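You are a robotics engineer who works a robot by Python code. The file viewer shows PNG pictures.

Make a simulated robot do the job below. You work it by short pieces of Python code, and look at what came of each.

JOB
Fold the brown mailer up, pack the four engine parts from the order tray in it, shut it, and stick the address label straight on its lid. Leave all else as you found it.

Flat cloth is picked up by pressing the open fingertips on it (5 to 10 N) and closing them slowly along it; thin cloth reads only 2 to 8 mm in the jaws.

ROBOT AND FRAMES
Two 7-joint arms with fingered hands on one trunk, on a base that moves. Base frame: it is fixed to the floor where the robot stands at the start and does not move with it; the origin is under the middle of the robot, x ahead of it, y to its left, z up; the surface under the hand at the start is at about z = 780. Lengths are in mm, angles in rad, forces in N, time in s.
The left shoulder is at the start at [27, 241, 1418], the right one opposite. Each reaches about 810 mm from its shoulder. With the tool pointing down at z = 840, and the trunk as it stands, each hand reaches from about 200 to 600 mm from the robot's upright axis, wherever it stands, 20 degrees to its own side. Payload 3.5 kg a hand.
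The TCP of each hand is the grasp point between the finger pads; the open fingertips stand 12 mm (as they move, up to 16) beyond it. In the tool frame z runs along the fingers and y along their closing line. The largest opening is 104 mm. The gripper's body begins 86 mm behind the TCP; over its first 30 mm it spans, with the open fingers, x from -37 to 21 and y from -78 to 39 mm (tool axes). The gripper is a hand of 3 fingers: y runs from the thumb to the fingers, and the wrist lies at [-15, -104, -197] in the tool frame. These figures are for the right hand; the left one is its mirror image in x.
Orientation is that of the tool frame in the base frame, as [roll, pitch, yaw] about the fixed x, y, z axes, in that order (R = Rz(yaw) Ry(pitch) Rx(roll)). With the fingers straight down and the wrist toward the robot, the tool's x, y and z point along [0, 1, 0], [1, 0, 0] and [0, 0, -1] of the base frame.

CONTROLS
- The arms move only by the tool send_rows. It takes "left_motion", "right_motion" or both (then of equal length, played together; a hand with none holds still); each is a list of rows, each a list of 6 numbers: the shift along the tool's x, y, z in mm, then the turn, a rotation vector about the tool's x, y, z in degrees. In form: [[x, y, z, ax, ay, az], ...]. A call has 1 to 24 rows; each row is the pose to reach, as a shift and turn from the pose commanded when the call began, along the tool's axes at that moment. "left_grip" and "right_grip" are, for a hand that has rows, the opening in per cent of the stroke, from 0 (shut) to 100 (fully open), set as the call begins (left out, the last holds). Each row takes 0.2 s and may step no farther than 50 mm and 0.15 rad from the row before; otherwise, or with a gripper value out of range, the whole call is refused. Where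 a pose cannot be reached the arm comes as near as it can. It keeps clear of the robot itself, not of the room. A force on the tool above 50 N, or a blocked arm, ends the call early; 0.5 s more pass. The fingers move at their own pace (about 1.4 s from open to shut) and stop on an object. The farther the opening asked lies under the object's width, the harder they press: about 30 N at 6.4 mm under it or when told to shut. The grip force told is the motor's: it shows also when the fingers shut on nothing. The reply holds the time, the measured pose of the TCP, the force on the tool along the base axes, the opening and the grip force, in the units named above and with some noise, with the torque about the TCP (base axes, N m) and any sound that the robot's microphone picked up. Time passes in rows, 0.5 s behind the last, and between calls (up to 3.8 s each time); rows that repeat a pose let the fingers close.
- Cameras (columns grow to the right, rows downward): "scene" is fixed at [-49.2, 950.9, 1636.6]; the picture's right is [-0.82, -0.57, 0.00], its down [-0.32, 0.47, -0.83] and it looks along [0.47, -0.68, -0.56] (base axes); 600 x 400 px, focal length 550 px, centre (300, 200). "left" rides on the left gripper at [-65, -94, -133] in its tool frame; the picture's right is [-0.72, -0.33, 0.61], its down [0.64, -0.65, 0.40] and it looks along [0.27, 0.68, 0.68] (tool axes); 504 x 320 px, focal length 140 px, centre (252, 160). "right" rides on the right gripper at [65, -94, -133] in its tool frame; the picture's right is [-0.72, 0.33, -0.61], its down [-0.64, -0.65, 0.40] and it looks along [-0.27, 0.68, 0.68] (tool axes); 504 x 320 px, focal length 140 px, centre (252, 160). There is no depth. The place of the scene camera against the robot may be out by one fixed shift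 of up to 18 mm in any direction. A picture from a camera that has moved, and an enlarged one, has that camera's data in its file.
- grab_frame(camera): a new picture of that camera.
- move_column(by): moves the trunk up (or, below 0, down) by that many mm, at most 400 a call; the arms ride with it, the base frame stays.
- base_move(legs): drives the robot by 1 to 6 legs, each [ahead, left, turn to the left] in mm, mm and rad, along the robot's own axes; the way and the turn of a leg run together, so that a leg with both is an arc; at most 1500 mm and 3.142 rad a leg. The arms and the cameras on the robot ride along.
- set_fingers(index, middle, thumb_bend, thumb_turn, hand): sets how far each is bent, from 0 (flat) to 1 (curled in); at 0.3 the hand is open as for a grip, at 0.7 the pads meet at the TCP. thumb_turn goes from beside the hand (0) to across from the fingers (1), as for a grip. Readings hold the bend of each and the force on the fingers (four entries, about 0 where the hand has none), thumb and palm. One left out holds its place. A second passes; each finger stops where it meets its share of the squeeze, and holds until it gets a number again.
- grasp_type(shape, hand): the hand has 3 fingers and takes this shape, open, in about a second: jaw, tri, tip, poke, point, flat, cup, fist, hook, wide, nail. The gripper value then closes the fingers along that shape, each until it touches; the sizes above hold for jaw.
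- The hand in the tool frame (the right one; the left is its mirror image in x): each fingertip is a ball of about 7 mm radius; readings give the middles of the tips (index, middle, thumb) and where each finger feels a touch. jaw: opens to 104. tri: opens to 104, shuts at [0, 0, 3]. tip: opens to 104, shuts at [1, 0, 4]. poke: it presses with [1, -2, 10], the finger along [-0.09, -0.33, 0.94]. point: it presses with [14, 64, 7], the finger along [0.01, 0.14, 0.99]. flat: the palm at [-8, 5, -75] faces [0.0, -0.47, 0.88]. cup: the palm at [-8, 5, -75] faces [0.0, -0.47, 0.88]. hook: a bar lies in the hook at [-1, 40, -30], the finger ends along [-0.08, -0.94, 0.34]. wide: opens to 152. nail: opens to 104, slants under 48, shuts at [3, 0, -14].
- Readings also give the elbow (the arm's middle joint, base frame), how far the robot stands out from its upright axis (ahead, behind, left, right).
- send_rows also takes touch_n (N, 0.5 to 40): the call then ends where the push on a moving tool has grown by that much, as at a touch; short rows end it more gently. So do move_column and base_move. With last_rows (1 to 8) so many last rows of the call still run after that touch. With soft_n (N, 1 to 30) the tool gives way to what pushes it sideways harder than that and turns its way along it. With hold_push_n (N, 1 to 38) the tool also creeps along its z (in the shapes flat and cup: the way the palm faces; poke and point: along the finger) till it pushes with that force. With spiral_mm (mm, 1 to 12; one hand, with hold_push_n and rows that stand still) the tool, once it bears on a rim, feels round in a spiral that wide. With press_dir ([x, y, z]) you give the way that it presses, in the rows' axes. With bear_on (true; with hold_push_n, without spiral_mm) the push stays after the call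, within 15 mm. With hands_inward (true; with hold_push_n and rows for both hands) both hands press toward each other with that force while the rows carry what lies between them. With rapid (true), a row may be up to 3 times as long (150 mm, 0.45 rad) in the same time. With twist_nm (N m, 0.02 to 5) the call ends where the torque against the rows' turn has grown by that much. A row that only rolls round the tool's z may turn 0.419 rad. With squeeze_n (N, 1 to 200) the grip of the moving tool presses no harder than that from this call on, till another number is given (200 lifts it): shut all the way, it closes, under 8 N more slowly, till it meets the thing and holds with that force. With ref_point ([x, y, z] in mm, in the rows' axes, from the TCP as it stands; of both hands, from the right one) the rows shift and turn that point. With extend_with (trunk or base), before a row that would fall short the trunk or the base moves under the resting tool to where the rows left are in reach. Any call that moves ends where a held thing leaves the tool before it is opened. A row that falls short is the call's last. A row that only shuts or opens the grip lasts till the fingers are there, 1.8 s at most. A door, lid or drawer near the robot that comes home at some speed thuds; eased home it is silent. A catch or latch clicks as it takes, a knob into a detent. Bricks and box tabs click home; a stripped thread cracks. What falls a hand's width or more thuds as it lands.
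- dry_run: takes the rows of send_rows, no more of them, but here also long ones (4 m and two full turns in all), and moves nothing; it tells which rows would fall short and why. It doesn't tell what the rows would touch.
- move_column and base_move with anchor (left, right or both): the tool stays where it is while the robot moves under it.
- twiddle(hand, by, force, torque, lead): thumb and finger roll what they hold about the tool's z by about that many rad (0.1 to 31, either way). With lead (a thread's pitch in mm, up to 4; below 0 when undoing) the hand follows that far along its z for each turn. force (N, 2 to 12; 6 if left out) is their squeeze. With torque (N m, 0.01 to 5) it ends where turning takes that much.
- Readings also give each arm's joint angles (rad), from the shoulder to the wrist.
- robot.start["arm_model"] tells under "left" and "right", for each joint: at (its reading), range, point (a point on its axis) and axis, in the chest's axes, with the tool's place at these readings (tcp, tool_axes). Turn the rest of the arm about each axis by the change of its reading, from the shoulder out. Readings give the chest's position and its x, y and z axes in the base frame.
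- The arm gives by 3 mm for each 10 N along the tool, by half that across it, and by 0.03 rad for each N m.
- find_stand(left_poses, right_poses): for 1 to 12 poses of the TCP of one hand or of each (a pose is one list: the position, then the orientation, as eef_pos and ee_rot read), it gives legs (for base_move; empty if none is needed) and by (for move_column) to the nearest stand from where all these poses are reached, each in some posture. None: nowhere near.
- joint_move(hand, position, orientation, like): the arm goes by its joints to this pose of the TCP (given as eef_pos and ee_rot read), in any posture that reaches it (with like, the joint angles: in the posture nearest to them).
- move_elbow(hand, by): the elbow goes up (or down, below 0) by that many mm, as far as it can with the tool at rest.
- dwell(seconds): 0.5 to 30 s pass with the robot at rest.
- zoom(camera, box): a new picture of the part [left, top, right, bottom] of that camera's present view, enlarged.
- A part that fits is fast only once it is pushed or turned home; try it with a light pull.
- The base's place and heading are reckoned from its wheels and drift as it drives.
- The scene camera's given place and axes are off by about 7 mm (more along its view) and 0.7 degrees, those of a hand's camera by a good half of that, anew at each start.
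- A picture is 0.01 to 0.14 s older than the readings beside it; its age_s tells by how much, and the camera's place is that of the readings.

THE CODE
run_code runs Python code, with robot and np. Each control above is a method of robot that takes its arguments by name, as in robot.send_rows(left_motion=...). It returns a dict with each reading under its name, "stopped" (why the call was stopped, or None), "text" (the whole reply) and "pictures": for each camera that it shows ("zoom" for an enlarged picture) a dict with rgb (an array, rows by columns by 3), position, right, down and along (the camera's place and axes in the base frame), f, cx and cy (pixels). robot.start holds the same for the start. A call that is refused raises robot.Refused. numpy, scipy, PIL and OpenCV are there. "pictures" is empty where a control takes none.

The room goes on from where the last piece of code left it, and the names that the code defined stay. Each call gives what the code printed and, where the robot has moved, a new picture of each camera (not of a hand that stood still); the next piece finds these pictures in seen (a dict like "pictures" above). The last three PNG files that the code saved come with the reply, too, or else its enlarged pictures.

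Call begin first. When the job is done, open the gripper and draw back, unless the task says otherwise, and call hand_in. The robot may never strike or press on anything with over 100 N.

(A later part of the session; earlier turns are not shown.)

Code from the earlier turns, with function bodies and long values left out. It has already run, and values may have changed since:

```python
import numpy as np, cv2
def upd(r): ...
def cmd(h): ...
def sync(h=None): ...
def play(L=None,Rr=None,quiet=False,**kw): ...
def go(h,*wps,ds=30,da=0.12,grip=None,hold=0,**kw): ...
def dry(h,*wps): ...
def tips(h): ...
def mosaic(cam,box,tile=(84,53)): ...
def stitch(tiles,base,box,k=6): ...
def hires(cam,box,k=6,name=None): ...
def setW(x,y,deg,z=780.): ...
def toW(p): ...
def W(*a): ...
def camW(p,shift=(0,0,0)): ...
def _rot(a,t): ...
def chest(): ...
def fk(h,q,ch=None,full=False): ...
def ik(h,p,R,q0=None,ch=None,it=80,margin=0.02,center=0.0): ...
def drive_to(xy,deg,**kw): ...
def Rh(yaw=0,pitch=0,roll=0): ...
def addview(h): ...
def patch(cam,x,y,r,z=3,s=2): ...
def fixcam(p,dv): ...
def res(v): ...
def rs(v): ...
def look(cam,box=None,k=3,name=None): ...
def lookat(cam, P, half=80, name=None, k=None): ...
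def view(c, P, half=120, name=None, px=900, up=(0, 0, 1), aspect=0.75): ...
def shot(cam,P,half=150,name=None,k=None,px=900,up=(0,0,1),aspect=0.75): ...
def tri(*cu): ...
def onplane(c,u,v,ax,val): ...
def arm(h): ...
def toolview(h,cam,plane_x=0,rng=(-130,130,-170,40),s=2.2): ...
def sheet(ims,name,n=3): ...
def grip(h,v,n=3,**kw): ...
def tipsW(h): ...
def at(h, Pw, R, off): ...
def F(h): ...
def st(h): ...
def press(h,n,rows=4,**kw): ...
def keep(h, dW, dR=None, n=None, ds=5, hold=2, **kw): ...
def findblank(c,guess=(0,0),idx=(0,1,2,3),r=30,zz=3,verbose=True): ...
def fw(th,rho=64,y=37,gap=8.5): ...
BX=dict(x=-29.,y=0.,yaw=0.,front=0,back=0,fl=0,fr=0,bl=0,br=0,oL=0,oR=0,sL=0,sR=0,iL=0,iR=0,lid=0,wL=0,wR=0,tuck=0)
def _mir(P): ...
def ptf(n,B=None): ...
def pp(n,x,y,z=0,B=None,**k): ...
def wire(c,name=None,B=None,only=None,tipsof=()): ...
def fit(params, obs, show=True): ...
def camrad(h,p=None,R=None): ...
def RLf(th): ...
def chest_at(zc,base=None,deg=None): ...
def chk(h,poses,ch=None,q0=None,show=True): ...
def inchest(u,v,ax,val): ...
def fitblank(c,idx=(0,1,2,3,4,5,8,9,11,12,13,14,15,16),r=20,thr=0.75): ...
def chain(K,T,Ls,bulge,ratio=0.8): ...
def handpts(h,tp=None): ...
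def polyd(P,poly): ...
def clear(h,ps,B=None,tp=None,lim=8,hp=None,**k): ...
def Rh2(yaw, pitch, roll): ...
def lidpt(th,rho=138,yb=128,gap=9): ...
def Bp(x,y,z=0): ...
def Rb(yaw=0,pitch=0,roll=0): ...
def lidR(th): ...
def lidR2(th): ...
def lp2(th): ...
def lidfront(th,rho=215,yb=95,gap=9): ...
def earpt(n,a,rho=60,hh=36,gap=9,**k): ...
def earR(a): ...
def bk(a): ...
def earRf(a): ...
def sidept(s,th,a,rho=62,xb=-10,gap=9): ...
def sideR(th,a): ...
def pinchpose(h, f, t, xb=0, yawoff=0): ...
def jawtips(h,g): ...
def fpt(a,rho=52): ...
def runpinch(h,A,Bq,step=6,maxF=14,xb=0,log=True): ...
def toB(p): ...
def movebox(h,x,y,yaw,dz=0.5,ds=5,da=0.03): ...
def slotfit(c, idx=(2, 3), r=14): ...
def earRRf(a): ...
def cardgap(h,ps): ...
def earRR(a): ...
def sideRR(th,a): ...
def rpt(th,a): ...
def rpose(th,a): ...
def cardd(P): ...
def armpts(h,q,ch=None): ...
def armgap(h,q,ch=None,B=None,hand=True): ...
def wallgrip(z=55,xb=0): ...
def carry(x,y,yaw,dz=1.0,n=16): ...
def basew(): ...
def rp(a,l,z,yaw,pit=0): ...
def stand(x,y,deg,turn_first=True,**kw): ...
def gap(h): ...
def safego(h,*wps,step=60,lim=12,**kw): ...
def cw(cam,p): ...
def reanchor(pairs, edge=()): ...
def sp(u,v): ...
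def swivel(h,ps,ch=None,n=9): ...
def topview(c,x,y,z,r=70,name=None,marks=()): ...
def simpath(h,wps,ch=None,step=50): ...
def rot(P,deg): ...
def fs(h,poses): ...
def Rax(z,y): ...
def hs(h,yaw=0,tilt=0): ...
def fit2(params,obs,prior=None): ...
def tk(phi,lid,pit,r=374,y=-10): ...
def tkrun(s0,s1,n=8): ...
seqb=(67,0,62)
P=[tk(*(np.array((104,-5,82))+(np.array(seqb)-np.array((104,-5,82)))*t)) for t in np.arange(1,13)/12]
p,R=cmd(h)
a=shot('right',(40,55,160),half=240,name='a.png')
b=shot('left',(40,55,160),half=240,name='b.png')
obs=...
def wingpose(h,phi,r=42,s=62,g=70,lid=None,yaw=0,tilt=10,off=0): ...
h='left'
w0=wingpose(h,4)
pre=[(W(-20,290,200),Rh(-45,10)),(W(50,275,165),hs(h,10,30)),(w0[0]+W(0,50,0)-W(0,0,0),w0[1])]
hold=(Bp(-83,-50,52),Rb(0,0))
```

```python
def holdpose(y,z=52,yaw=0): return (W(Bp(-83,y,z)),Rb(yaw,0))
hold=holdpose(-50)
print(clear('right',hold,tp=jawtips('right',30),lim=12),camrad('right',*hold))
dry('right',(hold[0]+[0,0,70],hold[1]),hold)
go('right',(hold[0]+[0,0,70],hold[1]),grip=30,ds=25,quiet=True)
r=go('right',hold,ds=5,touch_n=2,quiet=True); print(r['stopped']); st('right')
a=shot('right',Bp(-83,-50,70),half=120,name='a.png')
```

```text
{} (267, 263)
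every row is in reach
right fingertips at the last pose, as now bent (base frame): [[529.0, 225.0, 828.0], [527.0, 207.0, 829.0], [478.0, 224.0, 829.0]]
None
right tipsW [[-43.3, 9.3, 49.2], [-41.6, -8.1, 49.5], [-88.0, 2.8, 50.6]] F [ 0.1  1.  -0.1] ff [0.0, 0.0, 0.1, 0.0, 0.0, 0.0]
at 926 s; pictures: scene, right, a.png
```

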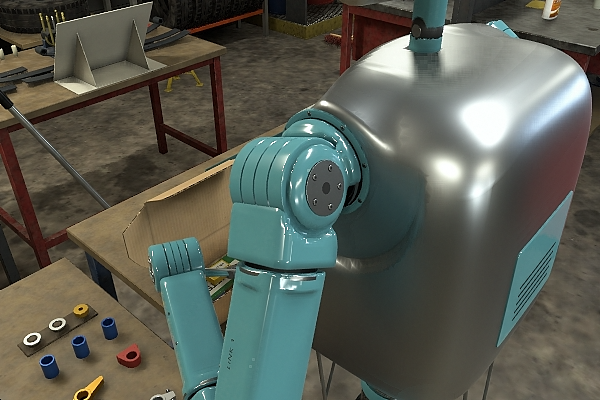

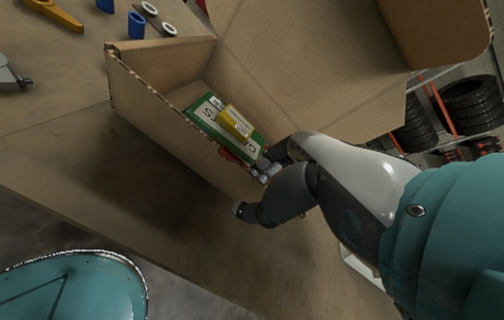

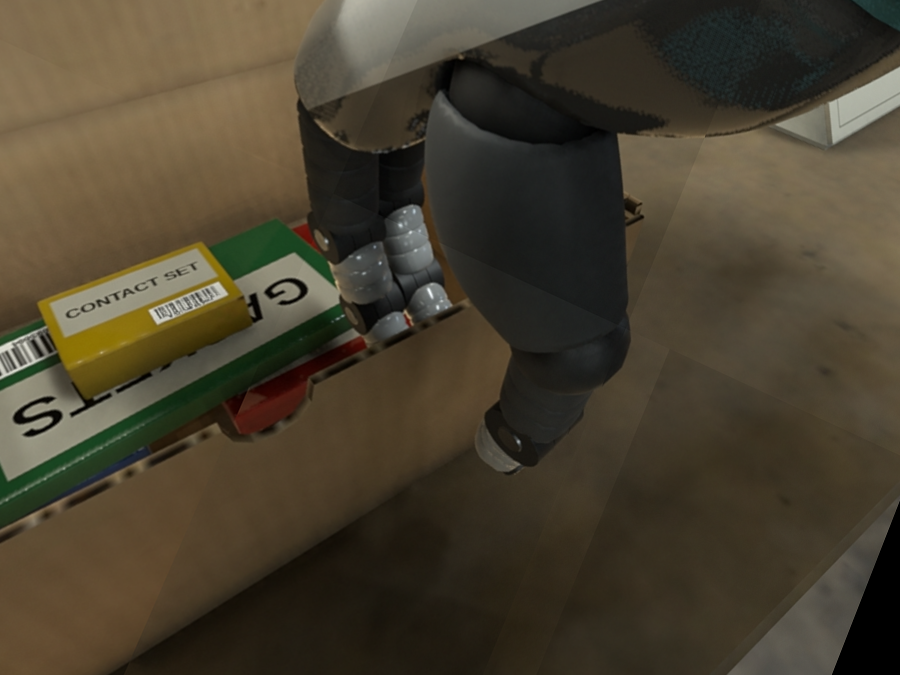

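```python
grip('right',0,n=6,squeeze_n=22,quiet=True); st('right')
r=press('right',12,rows=10,bear_on=True); st('right')
h='left'
ok=safego(h,*pre,step=80,grip=70)
if ok:
    r=go(h,w0,ds=5,touch_n=2,quiet=True); print(r['stopped']); st(h)
a=shot('right',Bp(60,114,140),half=170,name='a.png')
b=shot('left',Bp(60,114,140),half=140,name='b.png')
```

```text
right tipsW [[-58.7, 7.8, 47.9], [-57.5, -7.2, 50.7], [-70.9, 2.4, 50.6]] F [ 0.8 -0.6  0.6] ff [15.3, 3.9, 0.1, 0.0, 19.3, 0.0]
  > right joints allow a turn about the tool's z of: [1.396, -1.571]
right: p=[506.7 223.7 831.2] F=[-4.1 -2.9 12.6] T=[-0.03, -0.04, -0.05] w=0.0 gf=22.1 ff=[16.2, 4.0, 0.0, 0.0, 22.6, 0.1] W=[-62.6   2.9  51.2]
right tipsW [[-58.7, 7.8, 47.4], [-57.2, -6.8, 49.4], [-68.9, 2.9, 48.9]] F [-3.7 -3.4 12.6] ff [16.2, 4.0, 0.0, 0.0, 22.6, 0.1]
gap (568, 213) left q [0.41, 0.3, 0.05, 0.75, 1.86, -1.18, -0.49] elbowW [-264.3  383.2  301.2] wristW [-31.8 461.3 166.2]
  !short left 3.6 0.005
None
left tipsW [[113.0, 210.7, 152.6], [114.0, 214.6, 135.1], [25.8, 213.3, 146.9]] F [-0.2 -0.3  0.5] ff [0.0, 0.0, 0.1, 0.0, 0.1, 0.0]
at 942 s; pictures: scene, right, left, a.png, b.png
```

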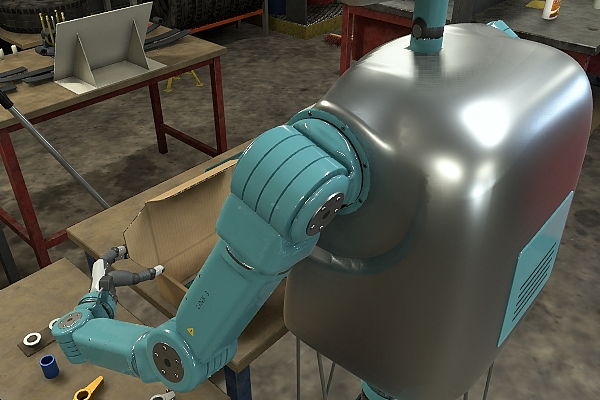

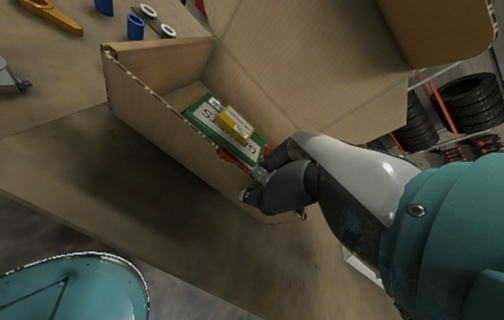

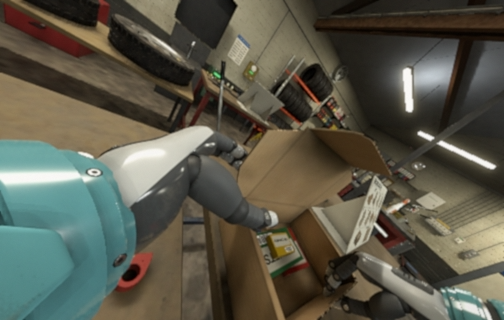

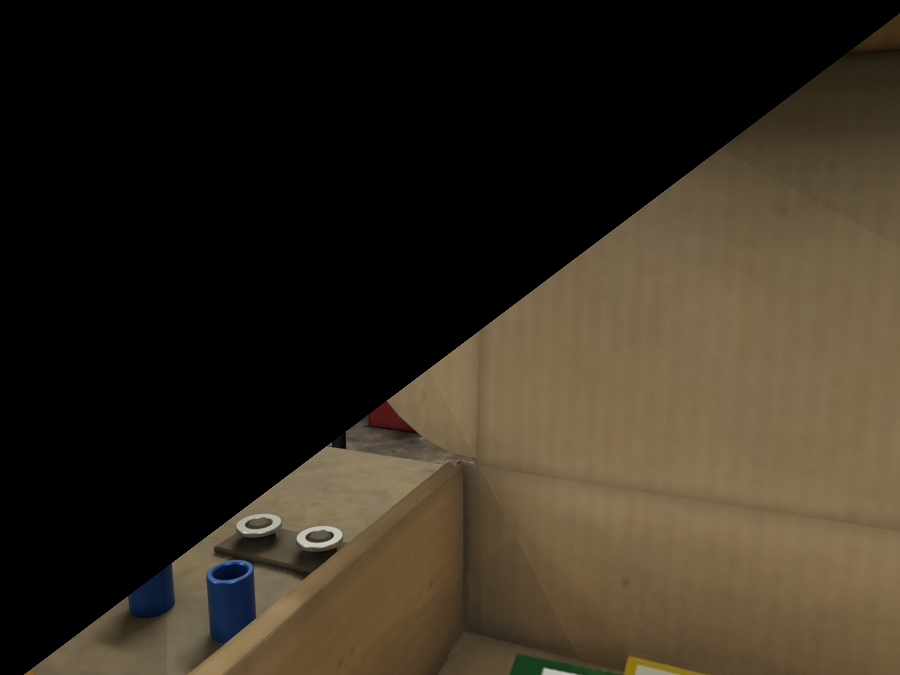

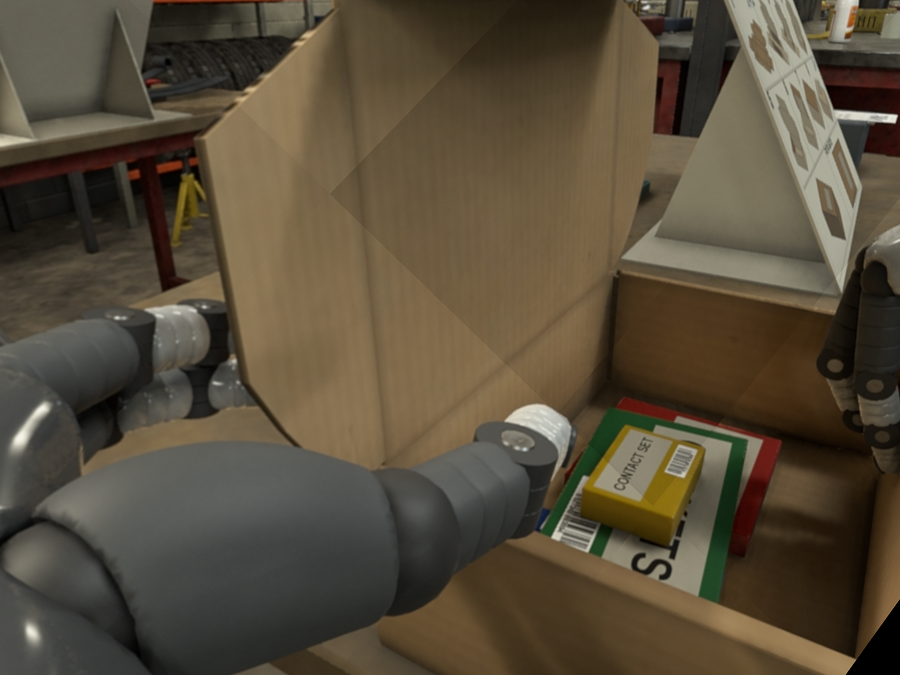

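```python
def lidoff(phi): return float(np.interp(phi,[4,20,45,70,90,125],[1.2,5,8,5,1,-3]))
def wingrun(h,a0,a1,**k):
    n=max(2,int(abs(a1-a0)/5))
    P=[wingpose(h,p,lid=lidoff(p),**k) for p in np.linspace(a0,a1,n+1)[1:]]
    r=play(**{('L' if h=='left' else 'Rr'):P+P[-1:]},quiet=True); print(a1,r['stopped']); st(h)
wingrun(h,4,35); wingrun(h,35,62)
a=shot('left',Bp(60,114,150),half=150,name='a.png')
if np.linalg.norm(F(h))<10:
    wingrun(h,62,92)
    b=shot('left',Bp(60,114,150),half=150,name='b.png')
    c=shot('right',Bp(60,100,110),half=130,name='c.png')
st('right')
```

```text
35 None
left tipsW [[88.2, 208.1, 148.8], [89.2, 212.1, 131.3], [1.0, 210.1, 143.1]] F [ 2.6  2.4 -0.8] ff [1.3, 0.9, 0.0, 0.0, 0.1, 0.0]
62 None
left tipsW [[73.8, 196.9, 148.1], [73.3, 199.9, 130.4], [-13.5, 198.7, 142.4]] F [1.8 3.2 0.1] ff [2.1, 1.5, 0.1, 0.1, 0.0, 0.0]
92 None
left tipsW [[70.7, 177.0, 149.7], [70.2, 180.6, 133.8], [-17.9, 177.9, 144.9]] F [ 1.4  3.  -0.4] ff [3.9, 0.0, 0.1, 0.1, 0.0, 0.0]
right tipsW [[-58.0, 7.9, 47.9], [-56.2, -8.3, 49.6], [-68.3, 3.0, 49.2]] F [-1.7 -4.  13.7] ff [18.3, 3.3, 0.0, 0.1, 21.5, 0.1]
at 947 s; pictures: scene, left, a.png, b.png, c.png
```

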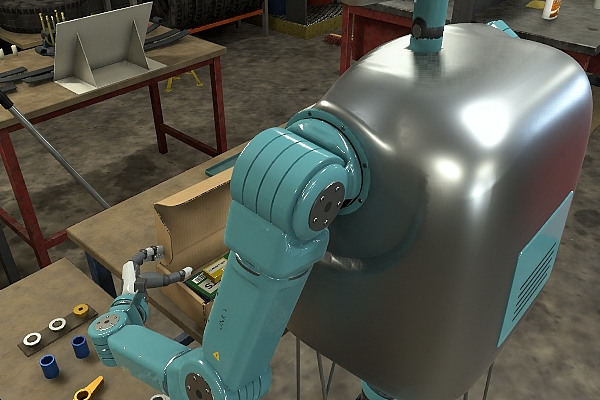

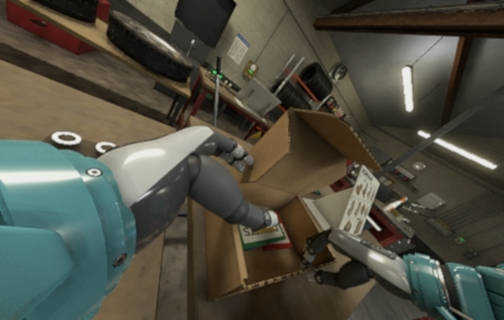

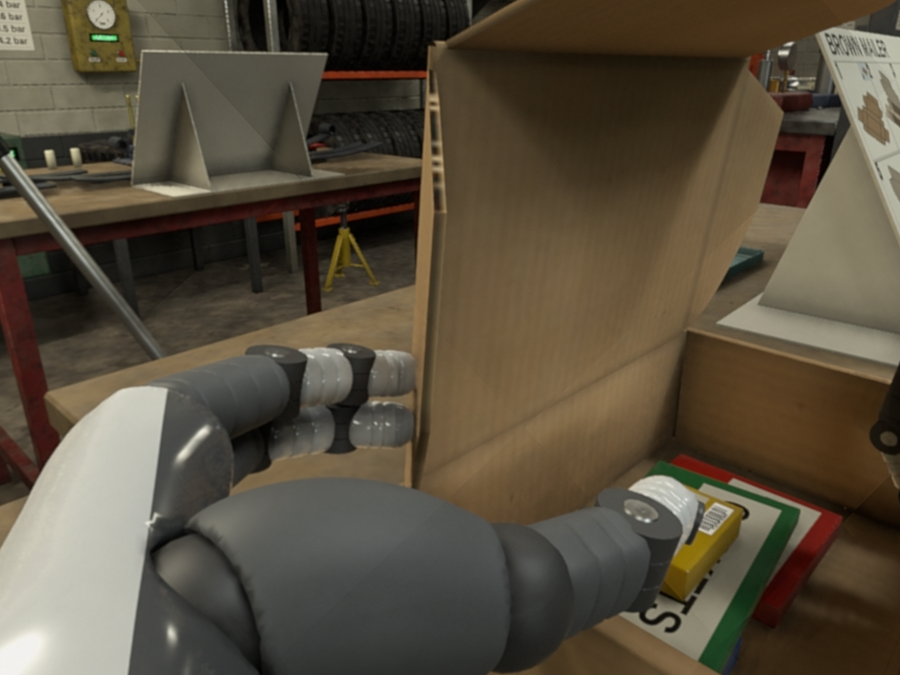

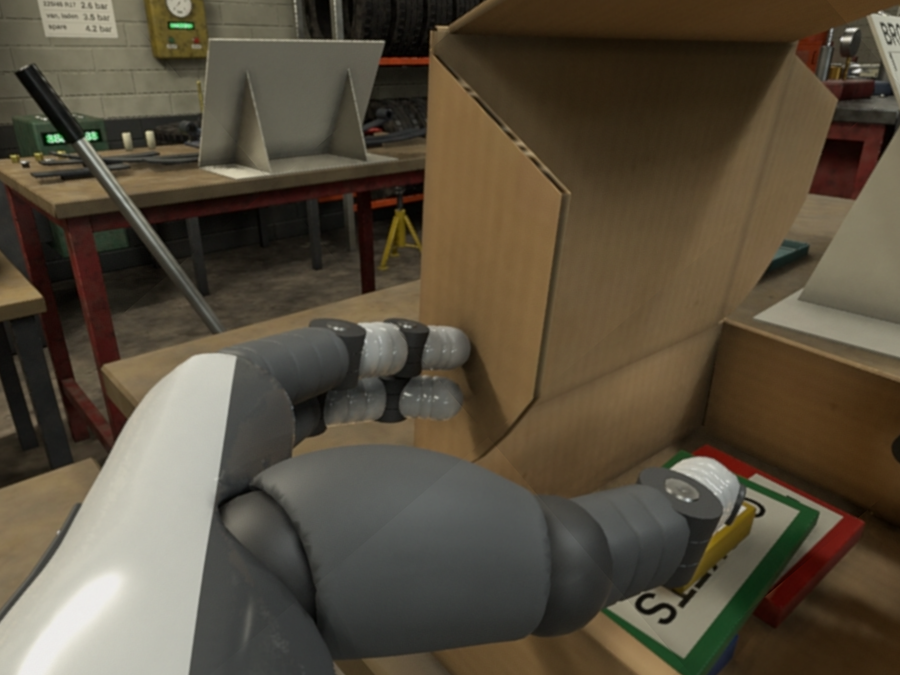

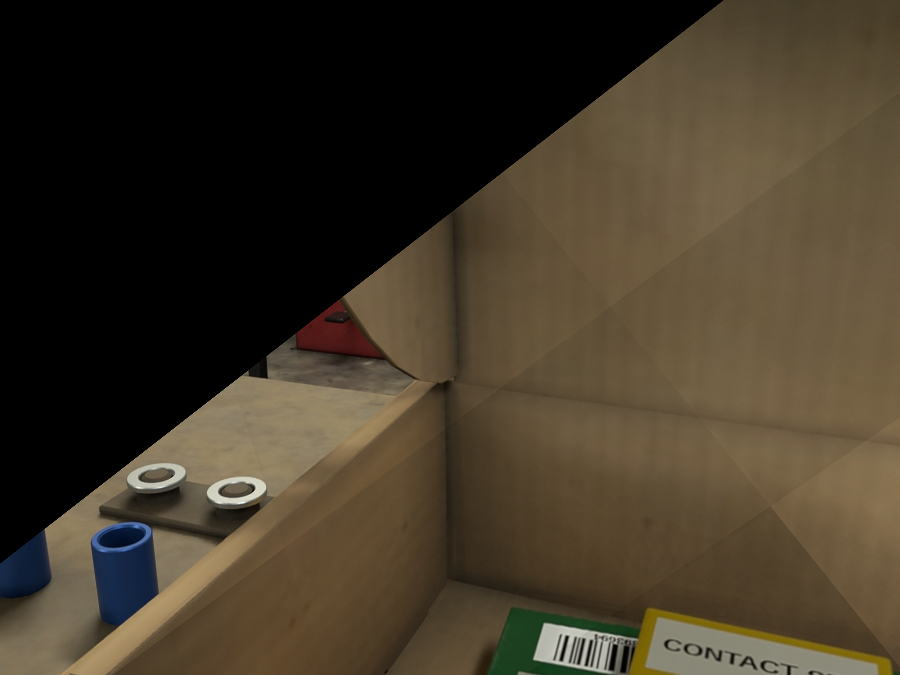

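```python
fit2(['lid','wL'],[(b,'wL',287,182.6,570,193),(b,'wL',229,182.6,537,398),(b,'lid',318.3,114.3,433,28),(b,'wR',287,-182.6,838,97)])
BX['lid']=1.2
wingrun(h,92,120)
b=shot('left',Bp(60,114,150),half=150,name='b.png')
```

```text
{'lid': 8.5, 'wL': 88.8} res [-2, 8, 8, 2, -28, 22, -35, 12]
120 None
left tipsW [[73.2, 155.8, 153.7], [75.0, 159.9, 137.4], [-13.0, 157.4, 148.4]] F [-0.9  3.1  0.5] ff [3.2, 0.1, 0.0, 0.0, 0.0, 0.1]
at 948 s; pictures: scene, left, b.png
```

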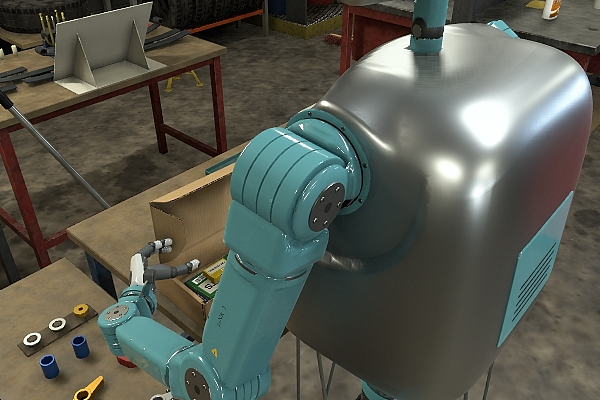

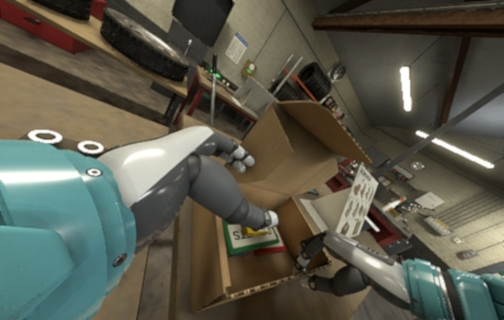

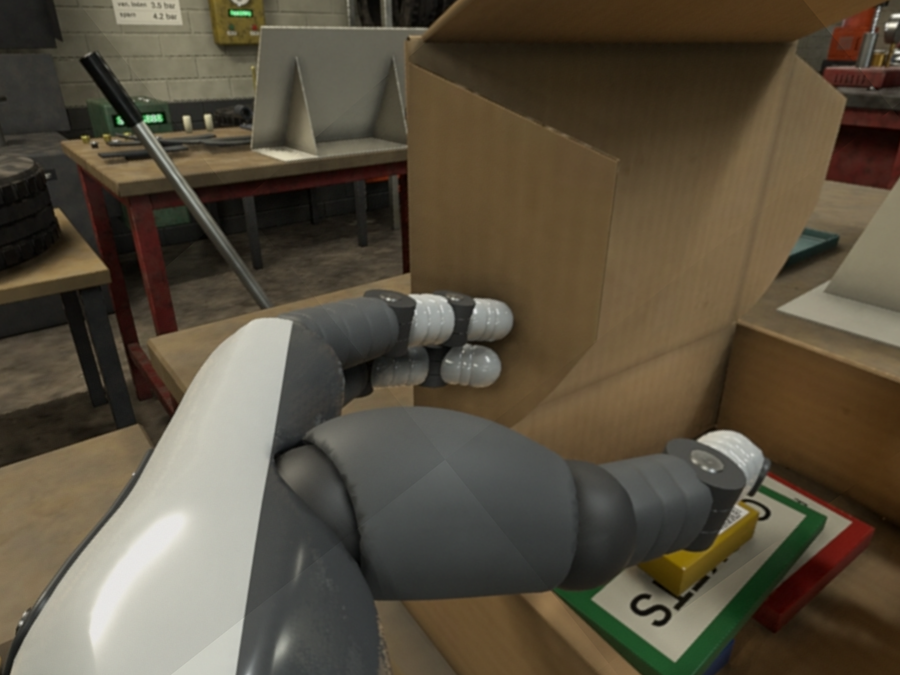

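```python
fit2(['lid','wL','yaw','y'],[(b,'wL',287,182.6,619,158),(b,'wL',229,182.6,600,334),(b,'lid',318.3,114.3,410,36),(b,'wR',287,-182.6,847,96),(b,'lid',318.3,-114.3,797,41),(b,'back',160,-122.5,737,319)])
BX.update(x=17.4,y=54.6,yaw=0.2,lid=1.2)
P=[wingpose(h,p,lid=1.2) for p in np.linspace(120,62,11)[1:]]
play(L=P+P[-1:],quiet=True); st(h)
p,R=cmd(h)
go(h,(W(toW(p)+[-20,25,0]),R),ds=10,quiet=True)
b=shot('left',Bp(20,60,130),half=230,name='b.png')
c=shot('right',Bp(40,80,110),half=170,name='c.png')
```

```text
{'lid': 5.7, 'wL': 123.2, 'yaw': -2.5, 'y': 48.4} res [0, 2, -2, -2, 2, 8, 1, 5, -4, 1, 0, 1]
left tipsW [[79.6, 194.1, 149.8], [78.8, 198.4, 133.3], [-9.3, 196.1, 144.1]] F [ 0.2  0.2 -0.2] ff [0.0, 0.0, 0.0, 0.1, 0.0, 0.0]
at 952 s; pictures: scene, left, b.png, c.png
```

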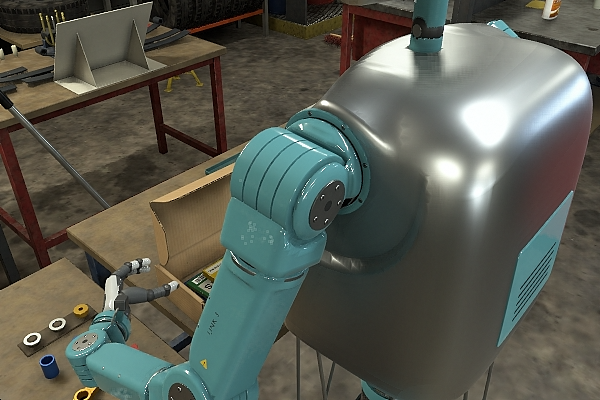

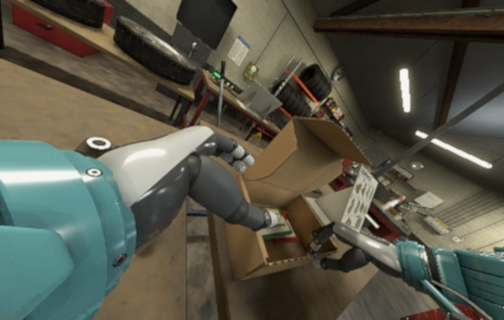

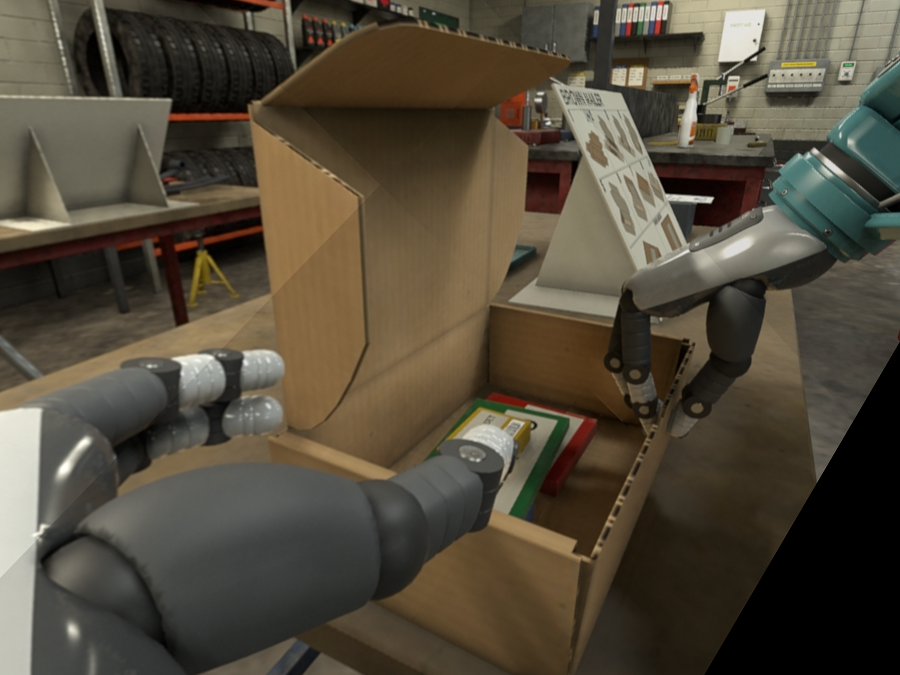

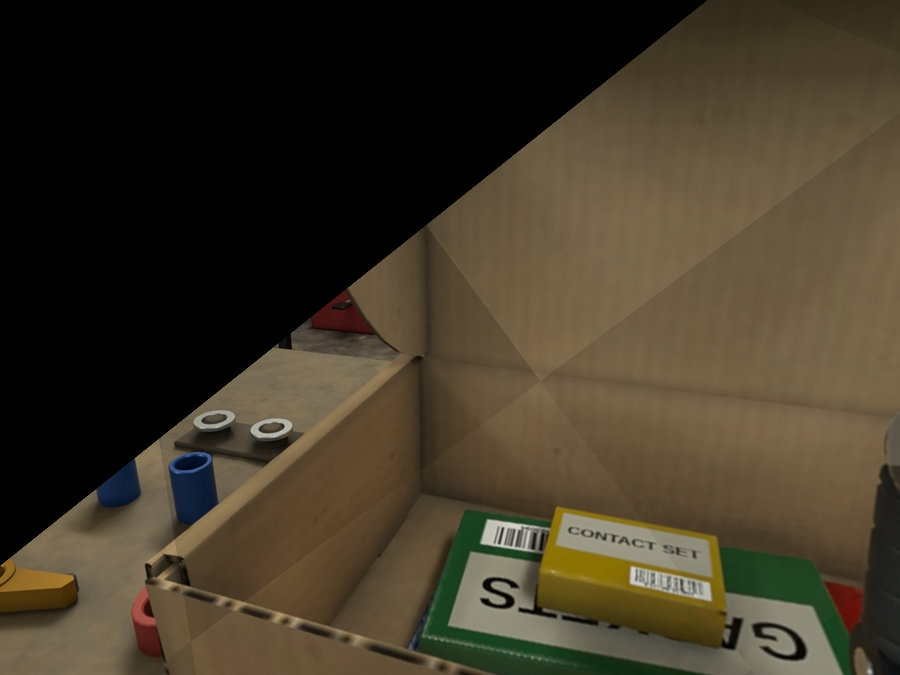

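```python
fit2(['x','y','yaw','lid','wL','wR','tuck','front'],[(b,'wL',287,182.6,362,196),(b,'wL',229,182.6,367,344),(b,'lid',318.3,114.3,251,102),(b,'wR',287,-182.6,528,145),(b,'lid',318.3,-114.3,494,109),(b,'back',160,-122.5,489,303),(b,'back',160,122.5,271,437),(b,'front',-158.7,122.5,590,560),(b,'front',-158.7,-122.5,693,341),(c,'front',-158.7,122.5,150,580),(c,'back',160,122.5,412,354),(b,'tuck',390,-88,553,54),(b,'tuck',390,88,420,22)])
wire(b,'b.png')
# release right
h='right'
grip(h,30,n=3,quiet=True); sync(); st(h)
go(h,(holdpose(-50)[0]+[0,0,70],Rb(0,0)),ds=10,quiet=True); st(h)
```

```text
{'x': 17.0, 'y': 51.4, 'yaw': -2.5, 'lid': 6.2, 'wL': 80.4, 'wR': 2.0, 'tuck': 63.5, 'front': 92.1} res [0, 6, 1, 1, -1, 6, 0, 3, -2, 0, -1, 2, 5, 0, -1, 1, -1, 3, 1, 2, 2, 1, 13, 3, -11, -1]
  !short right 5.8 0.011
right tipsW [[-41.0, 8.8, 41.9], [-40.8, -7.5, 41.1], [-87.4, 2.9, 42.7]] F [-0.7 -0.4 -0.4] ff [0.1, 0.0, 0.0, 0.1, 0.0, 0.1]
right tipsW [[-46.3, 9.7, 116.2], [-47.0, -6.6, 115.7], [-93.0, 6.1, 117.3]] F [-0.1  0.3  0.2] ff [0.0, 0.1, 0.0, 0.0, 0.0, 0.0]
at 956 s; pictures: scene, right, b.png
```

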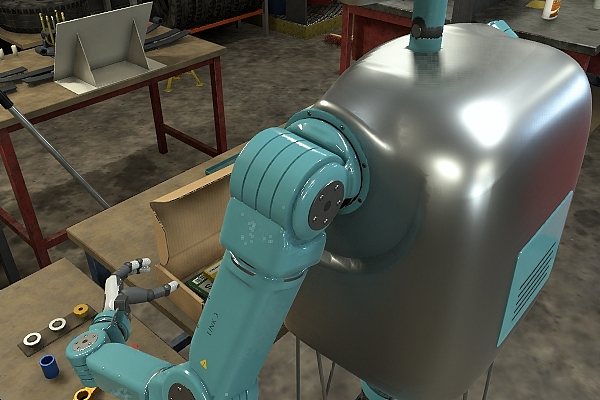

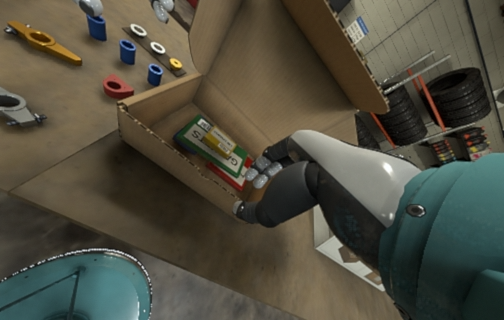

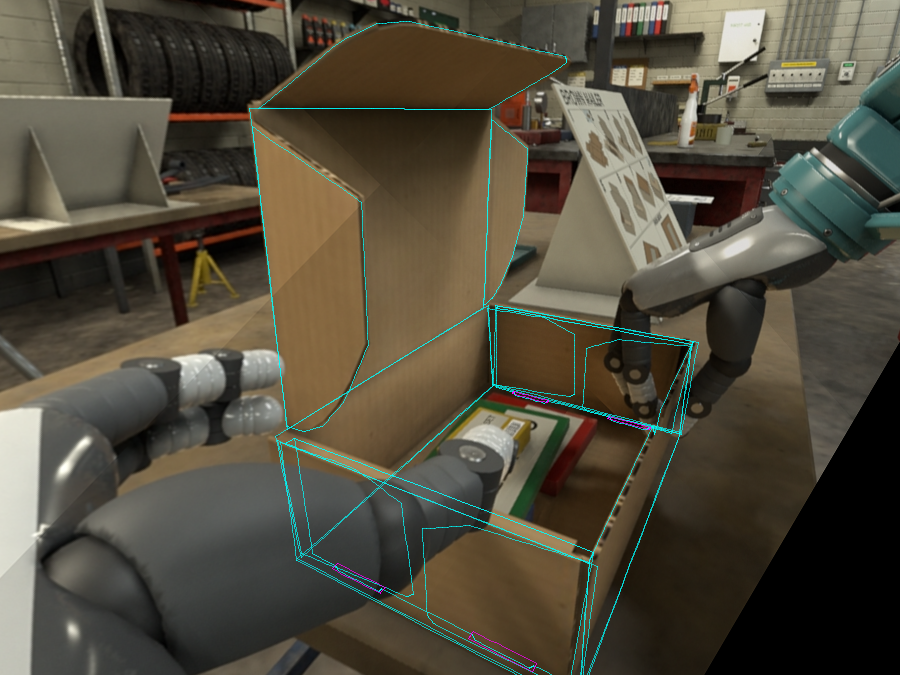

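```python
h='right'
ok=safego(h,(W(-60,-120,170),Rh(30,10)),step=70,grip=70)
ok=safego('left',(W(0,260,170),hs('left',15,35)),(W(-55,220,170),Rh(-35,10)),step=80)
a=shot('right',Bp(20,0,140),half=240,name='a.png')
b=shot('left',Bp(20,0,140),half=240,name='b.png')
w0=wingpose(h,-10,lid=6)
preR=[(W(0,-165,170),hs(h,25,35)),(W(50,-160,150),hs(h,15,15)),(W(toW(w0[0])+[0,-42,0]),w0[1]),w0]
simpath(h,preR,step=60)
```

```text
!short right 3.2 0.007
gap (218, 223) right q [0.78, 1.11, -1.5, 2.26, 0.08, -0.78, 1.14] elbowW [-269.8 -445.5  442.9] wristW [-168.9 -201.8  349.4]
gap (505, 227) left q [0.01, 0.73, -0.47, 2.19, 0.54, -0.91, 0.12] elbowW [-379.8  482.   325.8] wristW [-158.1  312.4  347.6]
[ -50. -126.  172.] e 0 0.0 (202, 228) elb [-283. -451.  443.] [ 0.7  1.1 -1.4  2.2  0.  -0.7  1.3] {}
[ -41. -133.  172.] e 0 0.0 (182, 234) elb [-295. -455.  441.] [ 0.6  1.2 -1.4  2.2 -0.1 -0.6  1.6] {}
[ -33. -139.  171.] e 0 0.0 (161, 240) elb [-307. -456.  436.] [ 0.5  1.2 -1.3  2.1 -0.2 -0.5  1.8] {}
[ -25. -146.  171.] e 0 0.0 (141, 246) elb [-319. -456.  428.] [ 0.4  1.2 -1.1  2.1 -0.3 -0.5  2. ] {}
[ -17. -152.  171.] e 0 0.0 (123, 250) elb [-331. -453.  418.] [ 0.3  1.1 -1.   2.  -0.4 -0.5  2.2] {}
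[  -8. -159.  170.] e 0 0.0 (106, 253) elb [-343. -448.  405.] [ 0.2  1.1 -0.9  2.  -0.5 -0.5  2.4] {}
[   0. -165.  170.] e 0 0.0 (91, 248) elb [-355. -441.  391.] [ 0.1  1.  -0.8  2.  -0.5 -0.5  2.6] {}
[  25. -163.  160.] e 0 0.0 (76, 234) elb [-372. -405.  346.] [-0.   0.8 -0.5  1.7 -0.8 -0.   2.8] {}
[  50. -160.  150.] e 0 0.0 (57, 224) elb [-364. -340.  297.] [ 0.   0.5 -0.3  1.4 -0.8  0.4  2.7] {}
[  60. -155.  148.] e 0 0.0 (54, 214) elb [-328. -333.  299.] [ 0.1  0.5 -0.3  1.2 -0.8  0.7  2.6] {}
[  70. -151.  145.] e 0 0.0 (27, 204) elb [-284. -320.  305.] [ 0.3  0.5 -0.3  0.9 -0.8  0.9  2.6] {}
[  70. -109.  145.] e 0 0.0 (50, 170) elb [-290. -307.  297.] [ 0.3  0.4 -0.4  1.  -0.8  0.8  2.6] {'idx3-wR': 8.7, 'mid3-wR': 9.2, 'idx2-wR': 9.4, 'idx1-wR': 11.6}
at 967 s; pictures: scene, right, left, a.png, b.png
```

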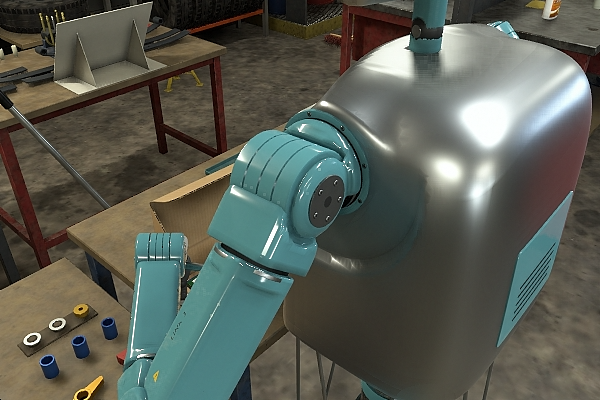

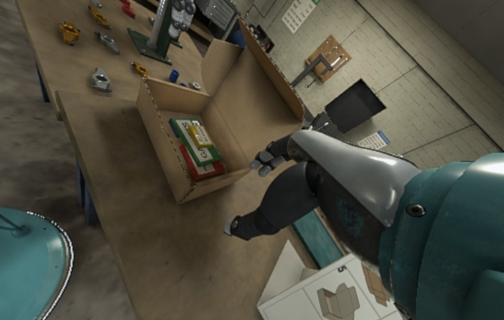

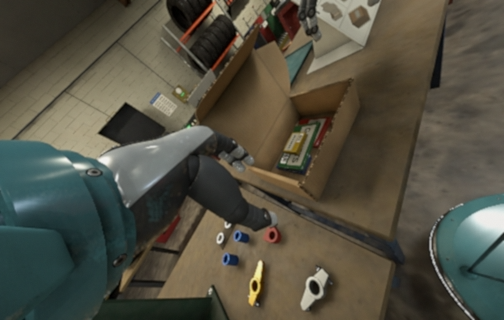

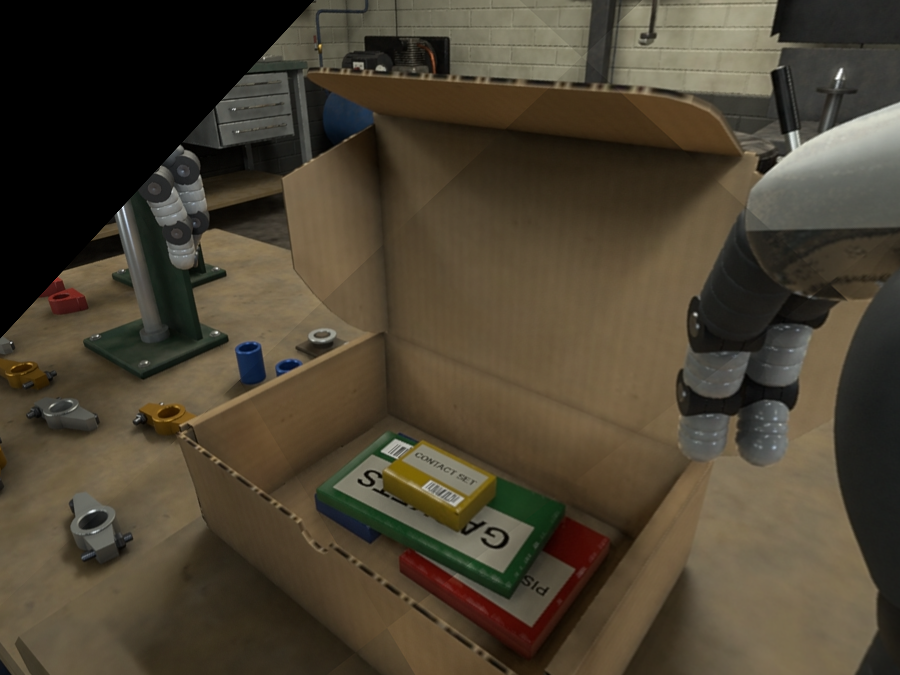

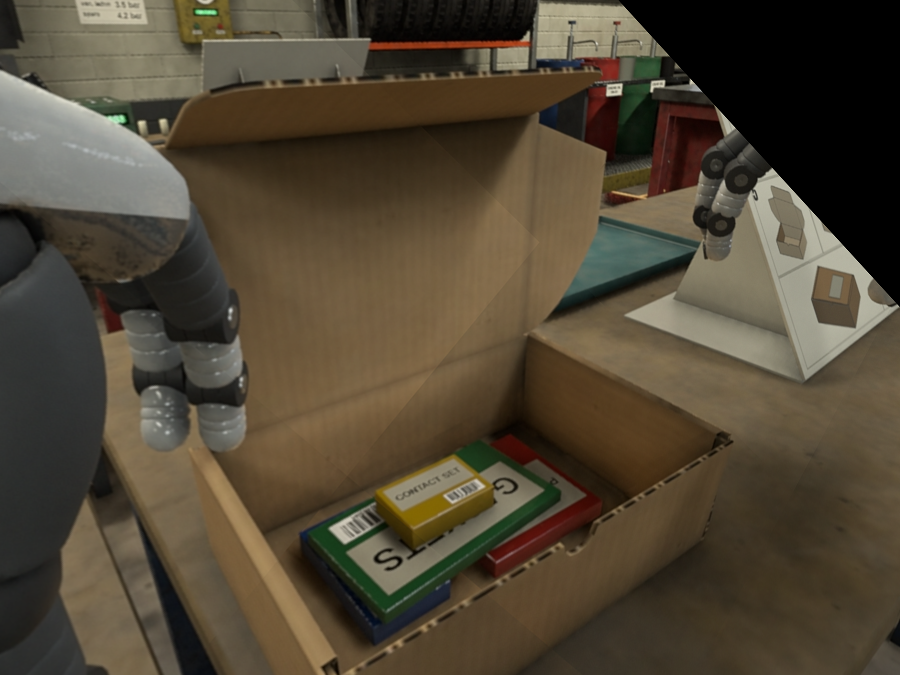

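```python
fit2(['x','y','yaw','lid','wL','wR','tuck','front','back'],[(a,'wL',287,182.6,283,178),(a,'wL',229,182.6,294,268),(a,'lid',318.3,114.3,372,113),(a,'back',160,122.5,380,331),(a,'front',-158.7,122.5,178,436),(a,'front',-148,0,322,549),(a,'base',-81.4,122.5,205,518),(a,'lid',318.3,-114.3,757,155),
 (b,'wR',287,-182.6,605,151),(b,'wR',229,-182.6,597,232),(b,'lid',318.3,-114.3,539,113),(b,'back',160,-122.5,533,332),(b,'front',-158.7,-122.5,732,439),(b,'front',-148,0,574,550),(b,'base',-81.4,-122.5,706,537),(b,'lid',318.3,114.3,160,148)])
r=robot.move_elbow(hand='right',by=-125); upd(r); arm('right')
w0=wingpose('right',-10,lid=BX['lid'])
preR=[(W(0,-165,170),hs('right',25,35)),(W(50,-160,150),hs('right',15,15)),(W(toW(w0[0])+[0,-42,0]),w0[1]),w0]
simpath('right',preR,step=90)
hold=holdpose(50)
go('left',(W(Bp(-83,90,150)),Rb(-10,0)),(hold[0]+[0,0,65],hold[1]),grip=30,ds=25,quiet=True)
r=go('left',hold,ds=5,touch_n=2,quiet=True); print(r['stopped']); st('left')
```

```text
{'x': 20.5, 'y': 49.4, 'yaw': -2.5, 'lid': -0.3, 'wL': 78.8, 'wR': -0.2, 'tuck': 35.1, 'front': 88.6, 'back': 90.5} res [-1, 0, 0, 2, 3, 0, 0, 0, 1, -3, -1, 0, 2, 12, 1, 2, 0, 3, -1, 0, -1, 2, 0, 3, -1, 1, 4, -1, -3, 3, -1, 5]
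right q [-0.08, 0.72, -0.42, 2.26, 0.39, -0.95, 0.26] elbowW [-383.8 -379.7  324.2] wristW [-168.9 -202.3  350.2]
[ -51. -126.  172.] e 0 0.0 (203, 237) elb [-397. -377.  323.] [-0.1  0.7 -0.3  2.2  0.4 -0.9  0.3] {}
[ -43. -132.  172.] e 0 0.0 (183, 243) elb [-409. -372.  320.] [-0.2  0.7 -0.3  2.2  0.5 -0.8  0.4] {}
[ -34. -139.  172.] e 0 0.0 (162, 250) elb [-420. -363.  315.] [-0.2  0.6 -0.2  2.1  0.5 -0.7  0.5] {}
[ -26. -145.  171.] e 0 0.0 (142, 256) elb [-430. -352.  308.] [-0.3  0.6 -0.1  2.1  0.6 -0.7  0.6] {}
[ -17. -152.  171.] e 0 0.0 (123, 258) elb [-438. -337.  301.] [-0.3  0.5 -0.1  2.   0.6 -0.6  0.6] {}
[  -9. -158.  170.] e 0 0.0 (106, 253) elb [-445. -320.  293.] [-0.3  0.4 -0.   2.   0.7 -0.6  0.7] {}
[   0. -165.  170.] e 0 0.0 (91, 248) elb [-449. -299.  286.] [-0.3  0.4  0.   2.   0.7 -0.6  0.8] {}
[  25. -163.  160.] e 0 0.0 (76, 233) elb [-393. -376.  322.] [-0.1  0.7 -0.3  1.7  1.4 -0.1  0.5] {}
[  50. -160.  150.] e 0 0.0 (57, 223) elb [-372. -304.  280.] [-0.   0.4 -0.1  1.4  2.  -0.6 -0.3] {}
[  58. -156.  148.] e 0 0.0 (53, 214) elb [-336. -303.  284.] [ 0.1  0.4 -0.1  1.2  2.  -0.8 -0.4] {}
[  66. -152.  145.] e 0 0.0 (30, 206) elb [-291. -299.  294.] [ 0.3  0.4 -0.1  0.9  2.1 -1.  -0.5] {}
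[  66. -110.  145.] e 0 0.0 (52, 172) elb [-299. -283.  285.] [ 0.2  0.3 -0.1  1.   2.  -0.9 -0.4] {'idx2-wR': 6.3, 'idx3-wR': 6.9, 'mid3-wR': 7.5, 'idx1-wR': 9.0}
None
left tipsW [[-39.4, 95.3, 46.6], [-38.0, 112.5, 46.7], [-85.7, 103.2, 48.0]] F [ 0.2 -0.1 -0.8] ff [0.0, 0.1, 0.1, 0.0, 0.0, 0.0]
at 974 s; pictures: scene, left
```

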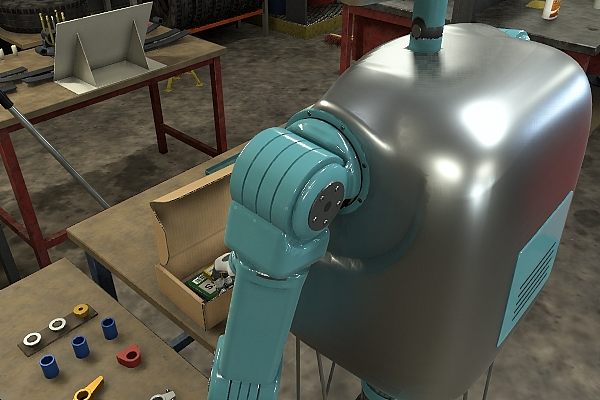

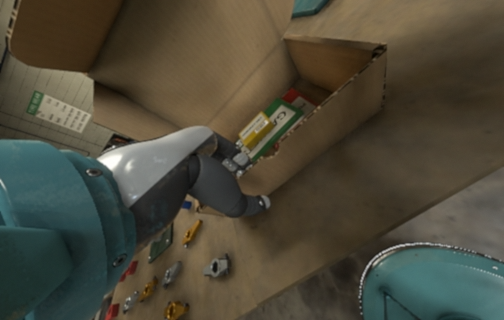

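```python
BX['tuck']=64.
grip('left',0,n=6,squeeze_n=22,quiet=True); st('left')
r=press('left',12,rows=10,bear_on=True); st('left')
w0=wingpose('right',-12,lid=BX['lid'])
preR=[(W(-10,-175,190),Rh(45,10)),(W(50,-168,165),hs('right',10,30)),(W(toW(w0[0])+[0,-42,0]),w0[1]),w0]
simpath('right',preR,step=90)
```

```text
left tipsW [[-55.6, 96.3, 46.4], [-54.5, 112.9, 46.9], [-67.0, 102.5, 48.0]] F [-0.  -0.4 -0.4] ff [12.2, 6.7, 0.1, 0.0, 18.9, 0.1]
  > left joints allow a turn about the tool's z of: [3.84, -0.524]
left: p=[520.4 320.4 829.7] F=[-2.6  2.1 12.6] T=[-0.02, -0.03, -0.04] w=0.5 gf=22.5 ff=[13.2, 7.3, 0.0, 0.1, 22.4, 0.0] W=[-61.3 100.6  49.7]
left tipsW [[-55.2, 95.1, 46.9], [-54.7, 111.0, 46.2], [-66.9, 101.2, 47.2]] F [-2.8  1.8 12.6] ff [13.2, 7.3, 0.0, 0.1, 22.4, 0.0]
[ -35. -147.  181.] e 0 0.0 (186, 225) elb [-355. -415.  359.] [ 0.   0.9 -0.4  2.2  0.7 -0.8  0.1] {}
[ -10. -175.  190.] e 0 0.0 (149, 237) elb [-329. -436.  391.] [ 0.2  1.  -0.5  2.   1.1 -0.7 -0.2] {}
[  -1. -174.  186.] e 0 0.0 (146, 237) elb [-332. -432.  385.] [ 0.2  1.  -0.5  1.9  1.2 -0.7 -0.1] {}
[   7. -173.  183.] e 0 0.0 (128, 233) elb [-336. -426.  376.] [ 0.1  0.9 -0.5  1.9  1.3 -0.6 -0.1] {}
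[  16. -172.  179.] e 0 0.0 (110, 230) elb [-339. -419.  367.] [ 0.1  0.9 -0.4  1.8  1.4 -0.6 -0.1] {}
[  24. -171.  176.] e 0 0.0 (94, 227) elb [-343. -411.  356.] [ 0.1  0.9 -0.4  1.7  1.4 -0.5 -0. ] {}
[  33. -170.  172.] e 0 0.0 (80, 224) elb [-347. -401.  345.] [ 0.1  0.8 -0.4  1.7  1.5 -0.5  0. ] {}
[  41. -169.  169.] e 0 0.0 (68, 221) elb [-351. -390.  334.] [ 0.1  0.8 -0.3  1.6  1.6 -0.4  0.1] {}
[  50. -168.  165.] e 0 0.0 (59, 218) elb [-354. -378.  324.] [ 0.   0.7 -0.3  1.6  1.6 -0.4  0.2] {}
[  59. -160.  155.] e 0 0.0 (53, 211) elb [-334. -338.  300.] [ 0.1  0.5 -0.2  1.3  2.  -0.7 -0.2] {}
[  68. -152.  145.] e 0 0.0 (29, 204) elb [-290. -304.  295.] [ 0.3  0.4 -0.2  0.9  2.1 -1.  -0.5] {}
[  68. -110.  145.] e 0 0.0 (51, 171) elb [-297. -289.  287.] [ 0.3  0.4 -0.2  1.   2.1 -0.9 -0.5] {'idx2-wR': 7.6, 'idx3-wR': 8.2, 'mid3-wR': 8.9, 'idx1-wR': 9.8}
at 978 s; pictures: scene, left
```

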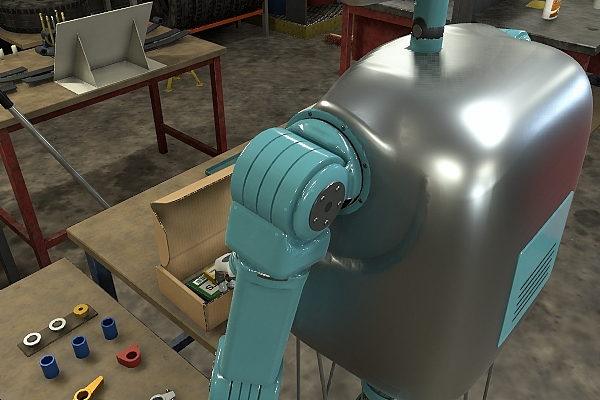

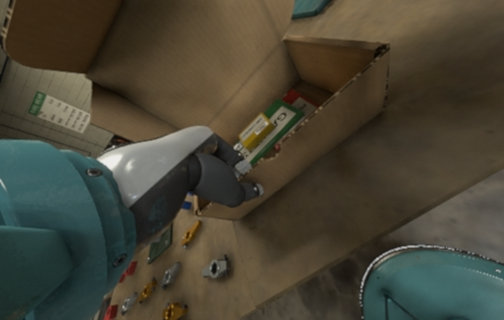

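```python
h='right'
ok=safego(h,*preR[:3],step=70,grip=70)
if ok:
    r=go(h,w0,ds=5,touch_n=2,quiet=True); print(r['stopped']); st(h)
b=shot('right',Bp(60,-114,140),half=140,name='b.png')
```

```text
!short right 3.9 0.004
gap (29, 202) right q [0.28, 0.39, -0.12, 0.94, 2.09, -1.0, -0.47] elbowW [-288.7 -298.5  293.4] wristW [ -43.6 -342.1  165.5]
None
right tipsW [[112.1, -108.1, 149.8], [111.6, -110.8, 132.5], [24.0, -106.4, 144.9]] F [-0.3 -0.4 -0.7] ff [0.0, 0.1, 0.0, 0.0, 0.0, 0.0]
at 990 s; pictures: scene, right, b.png
```

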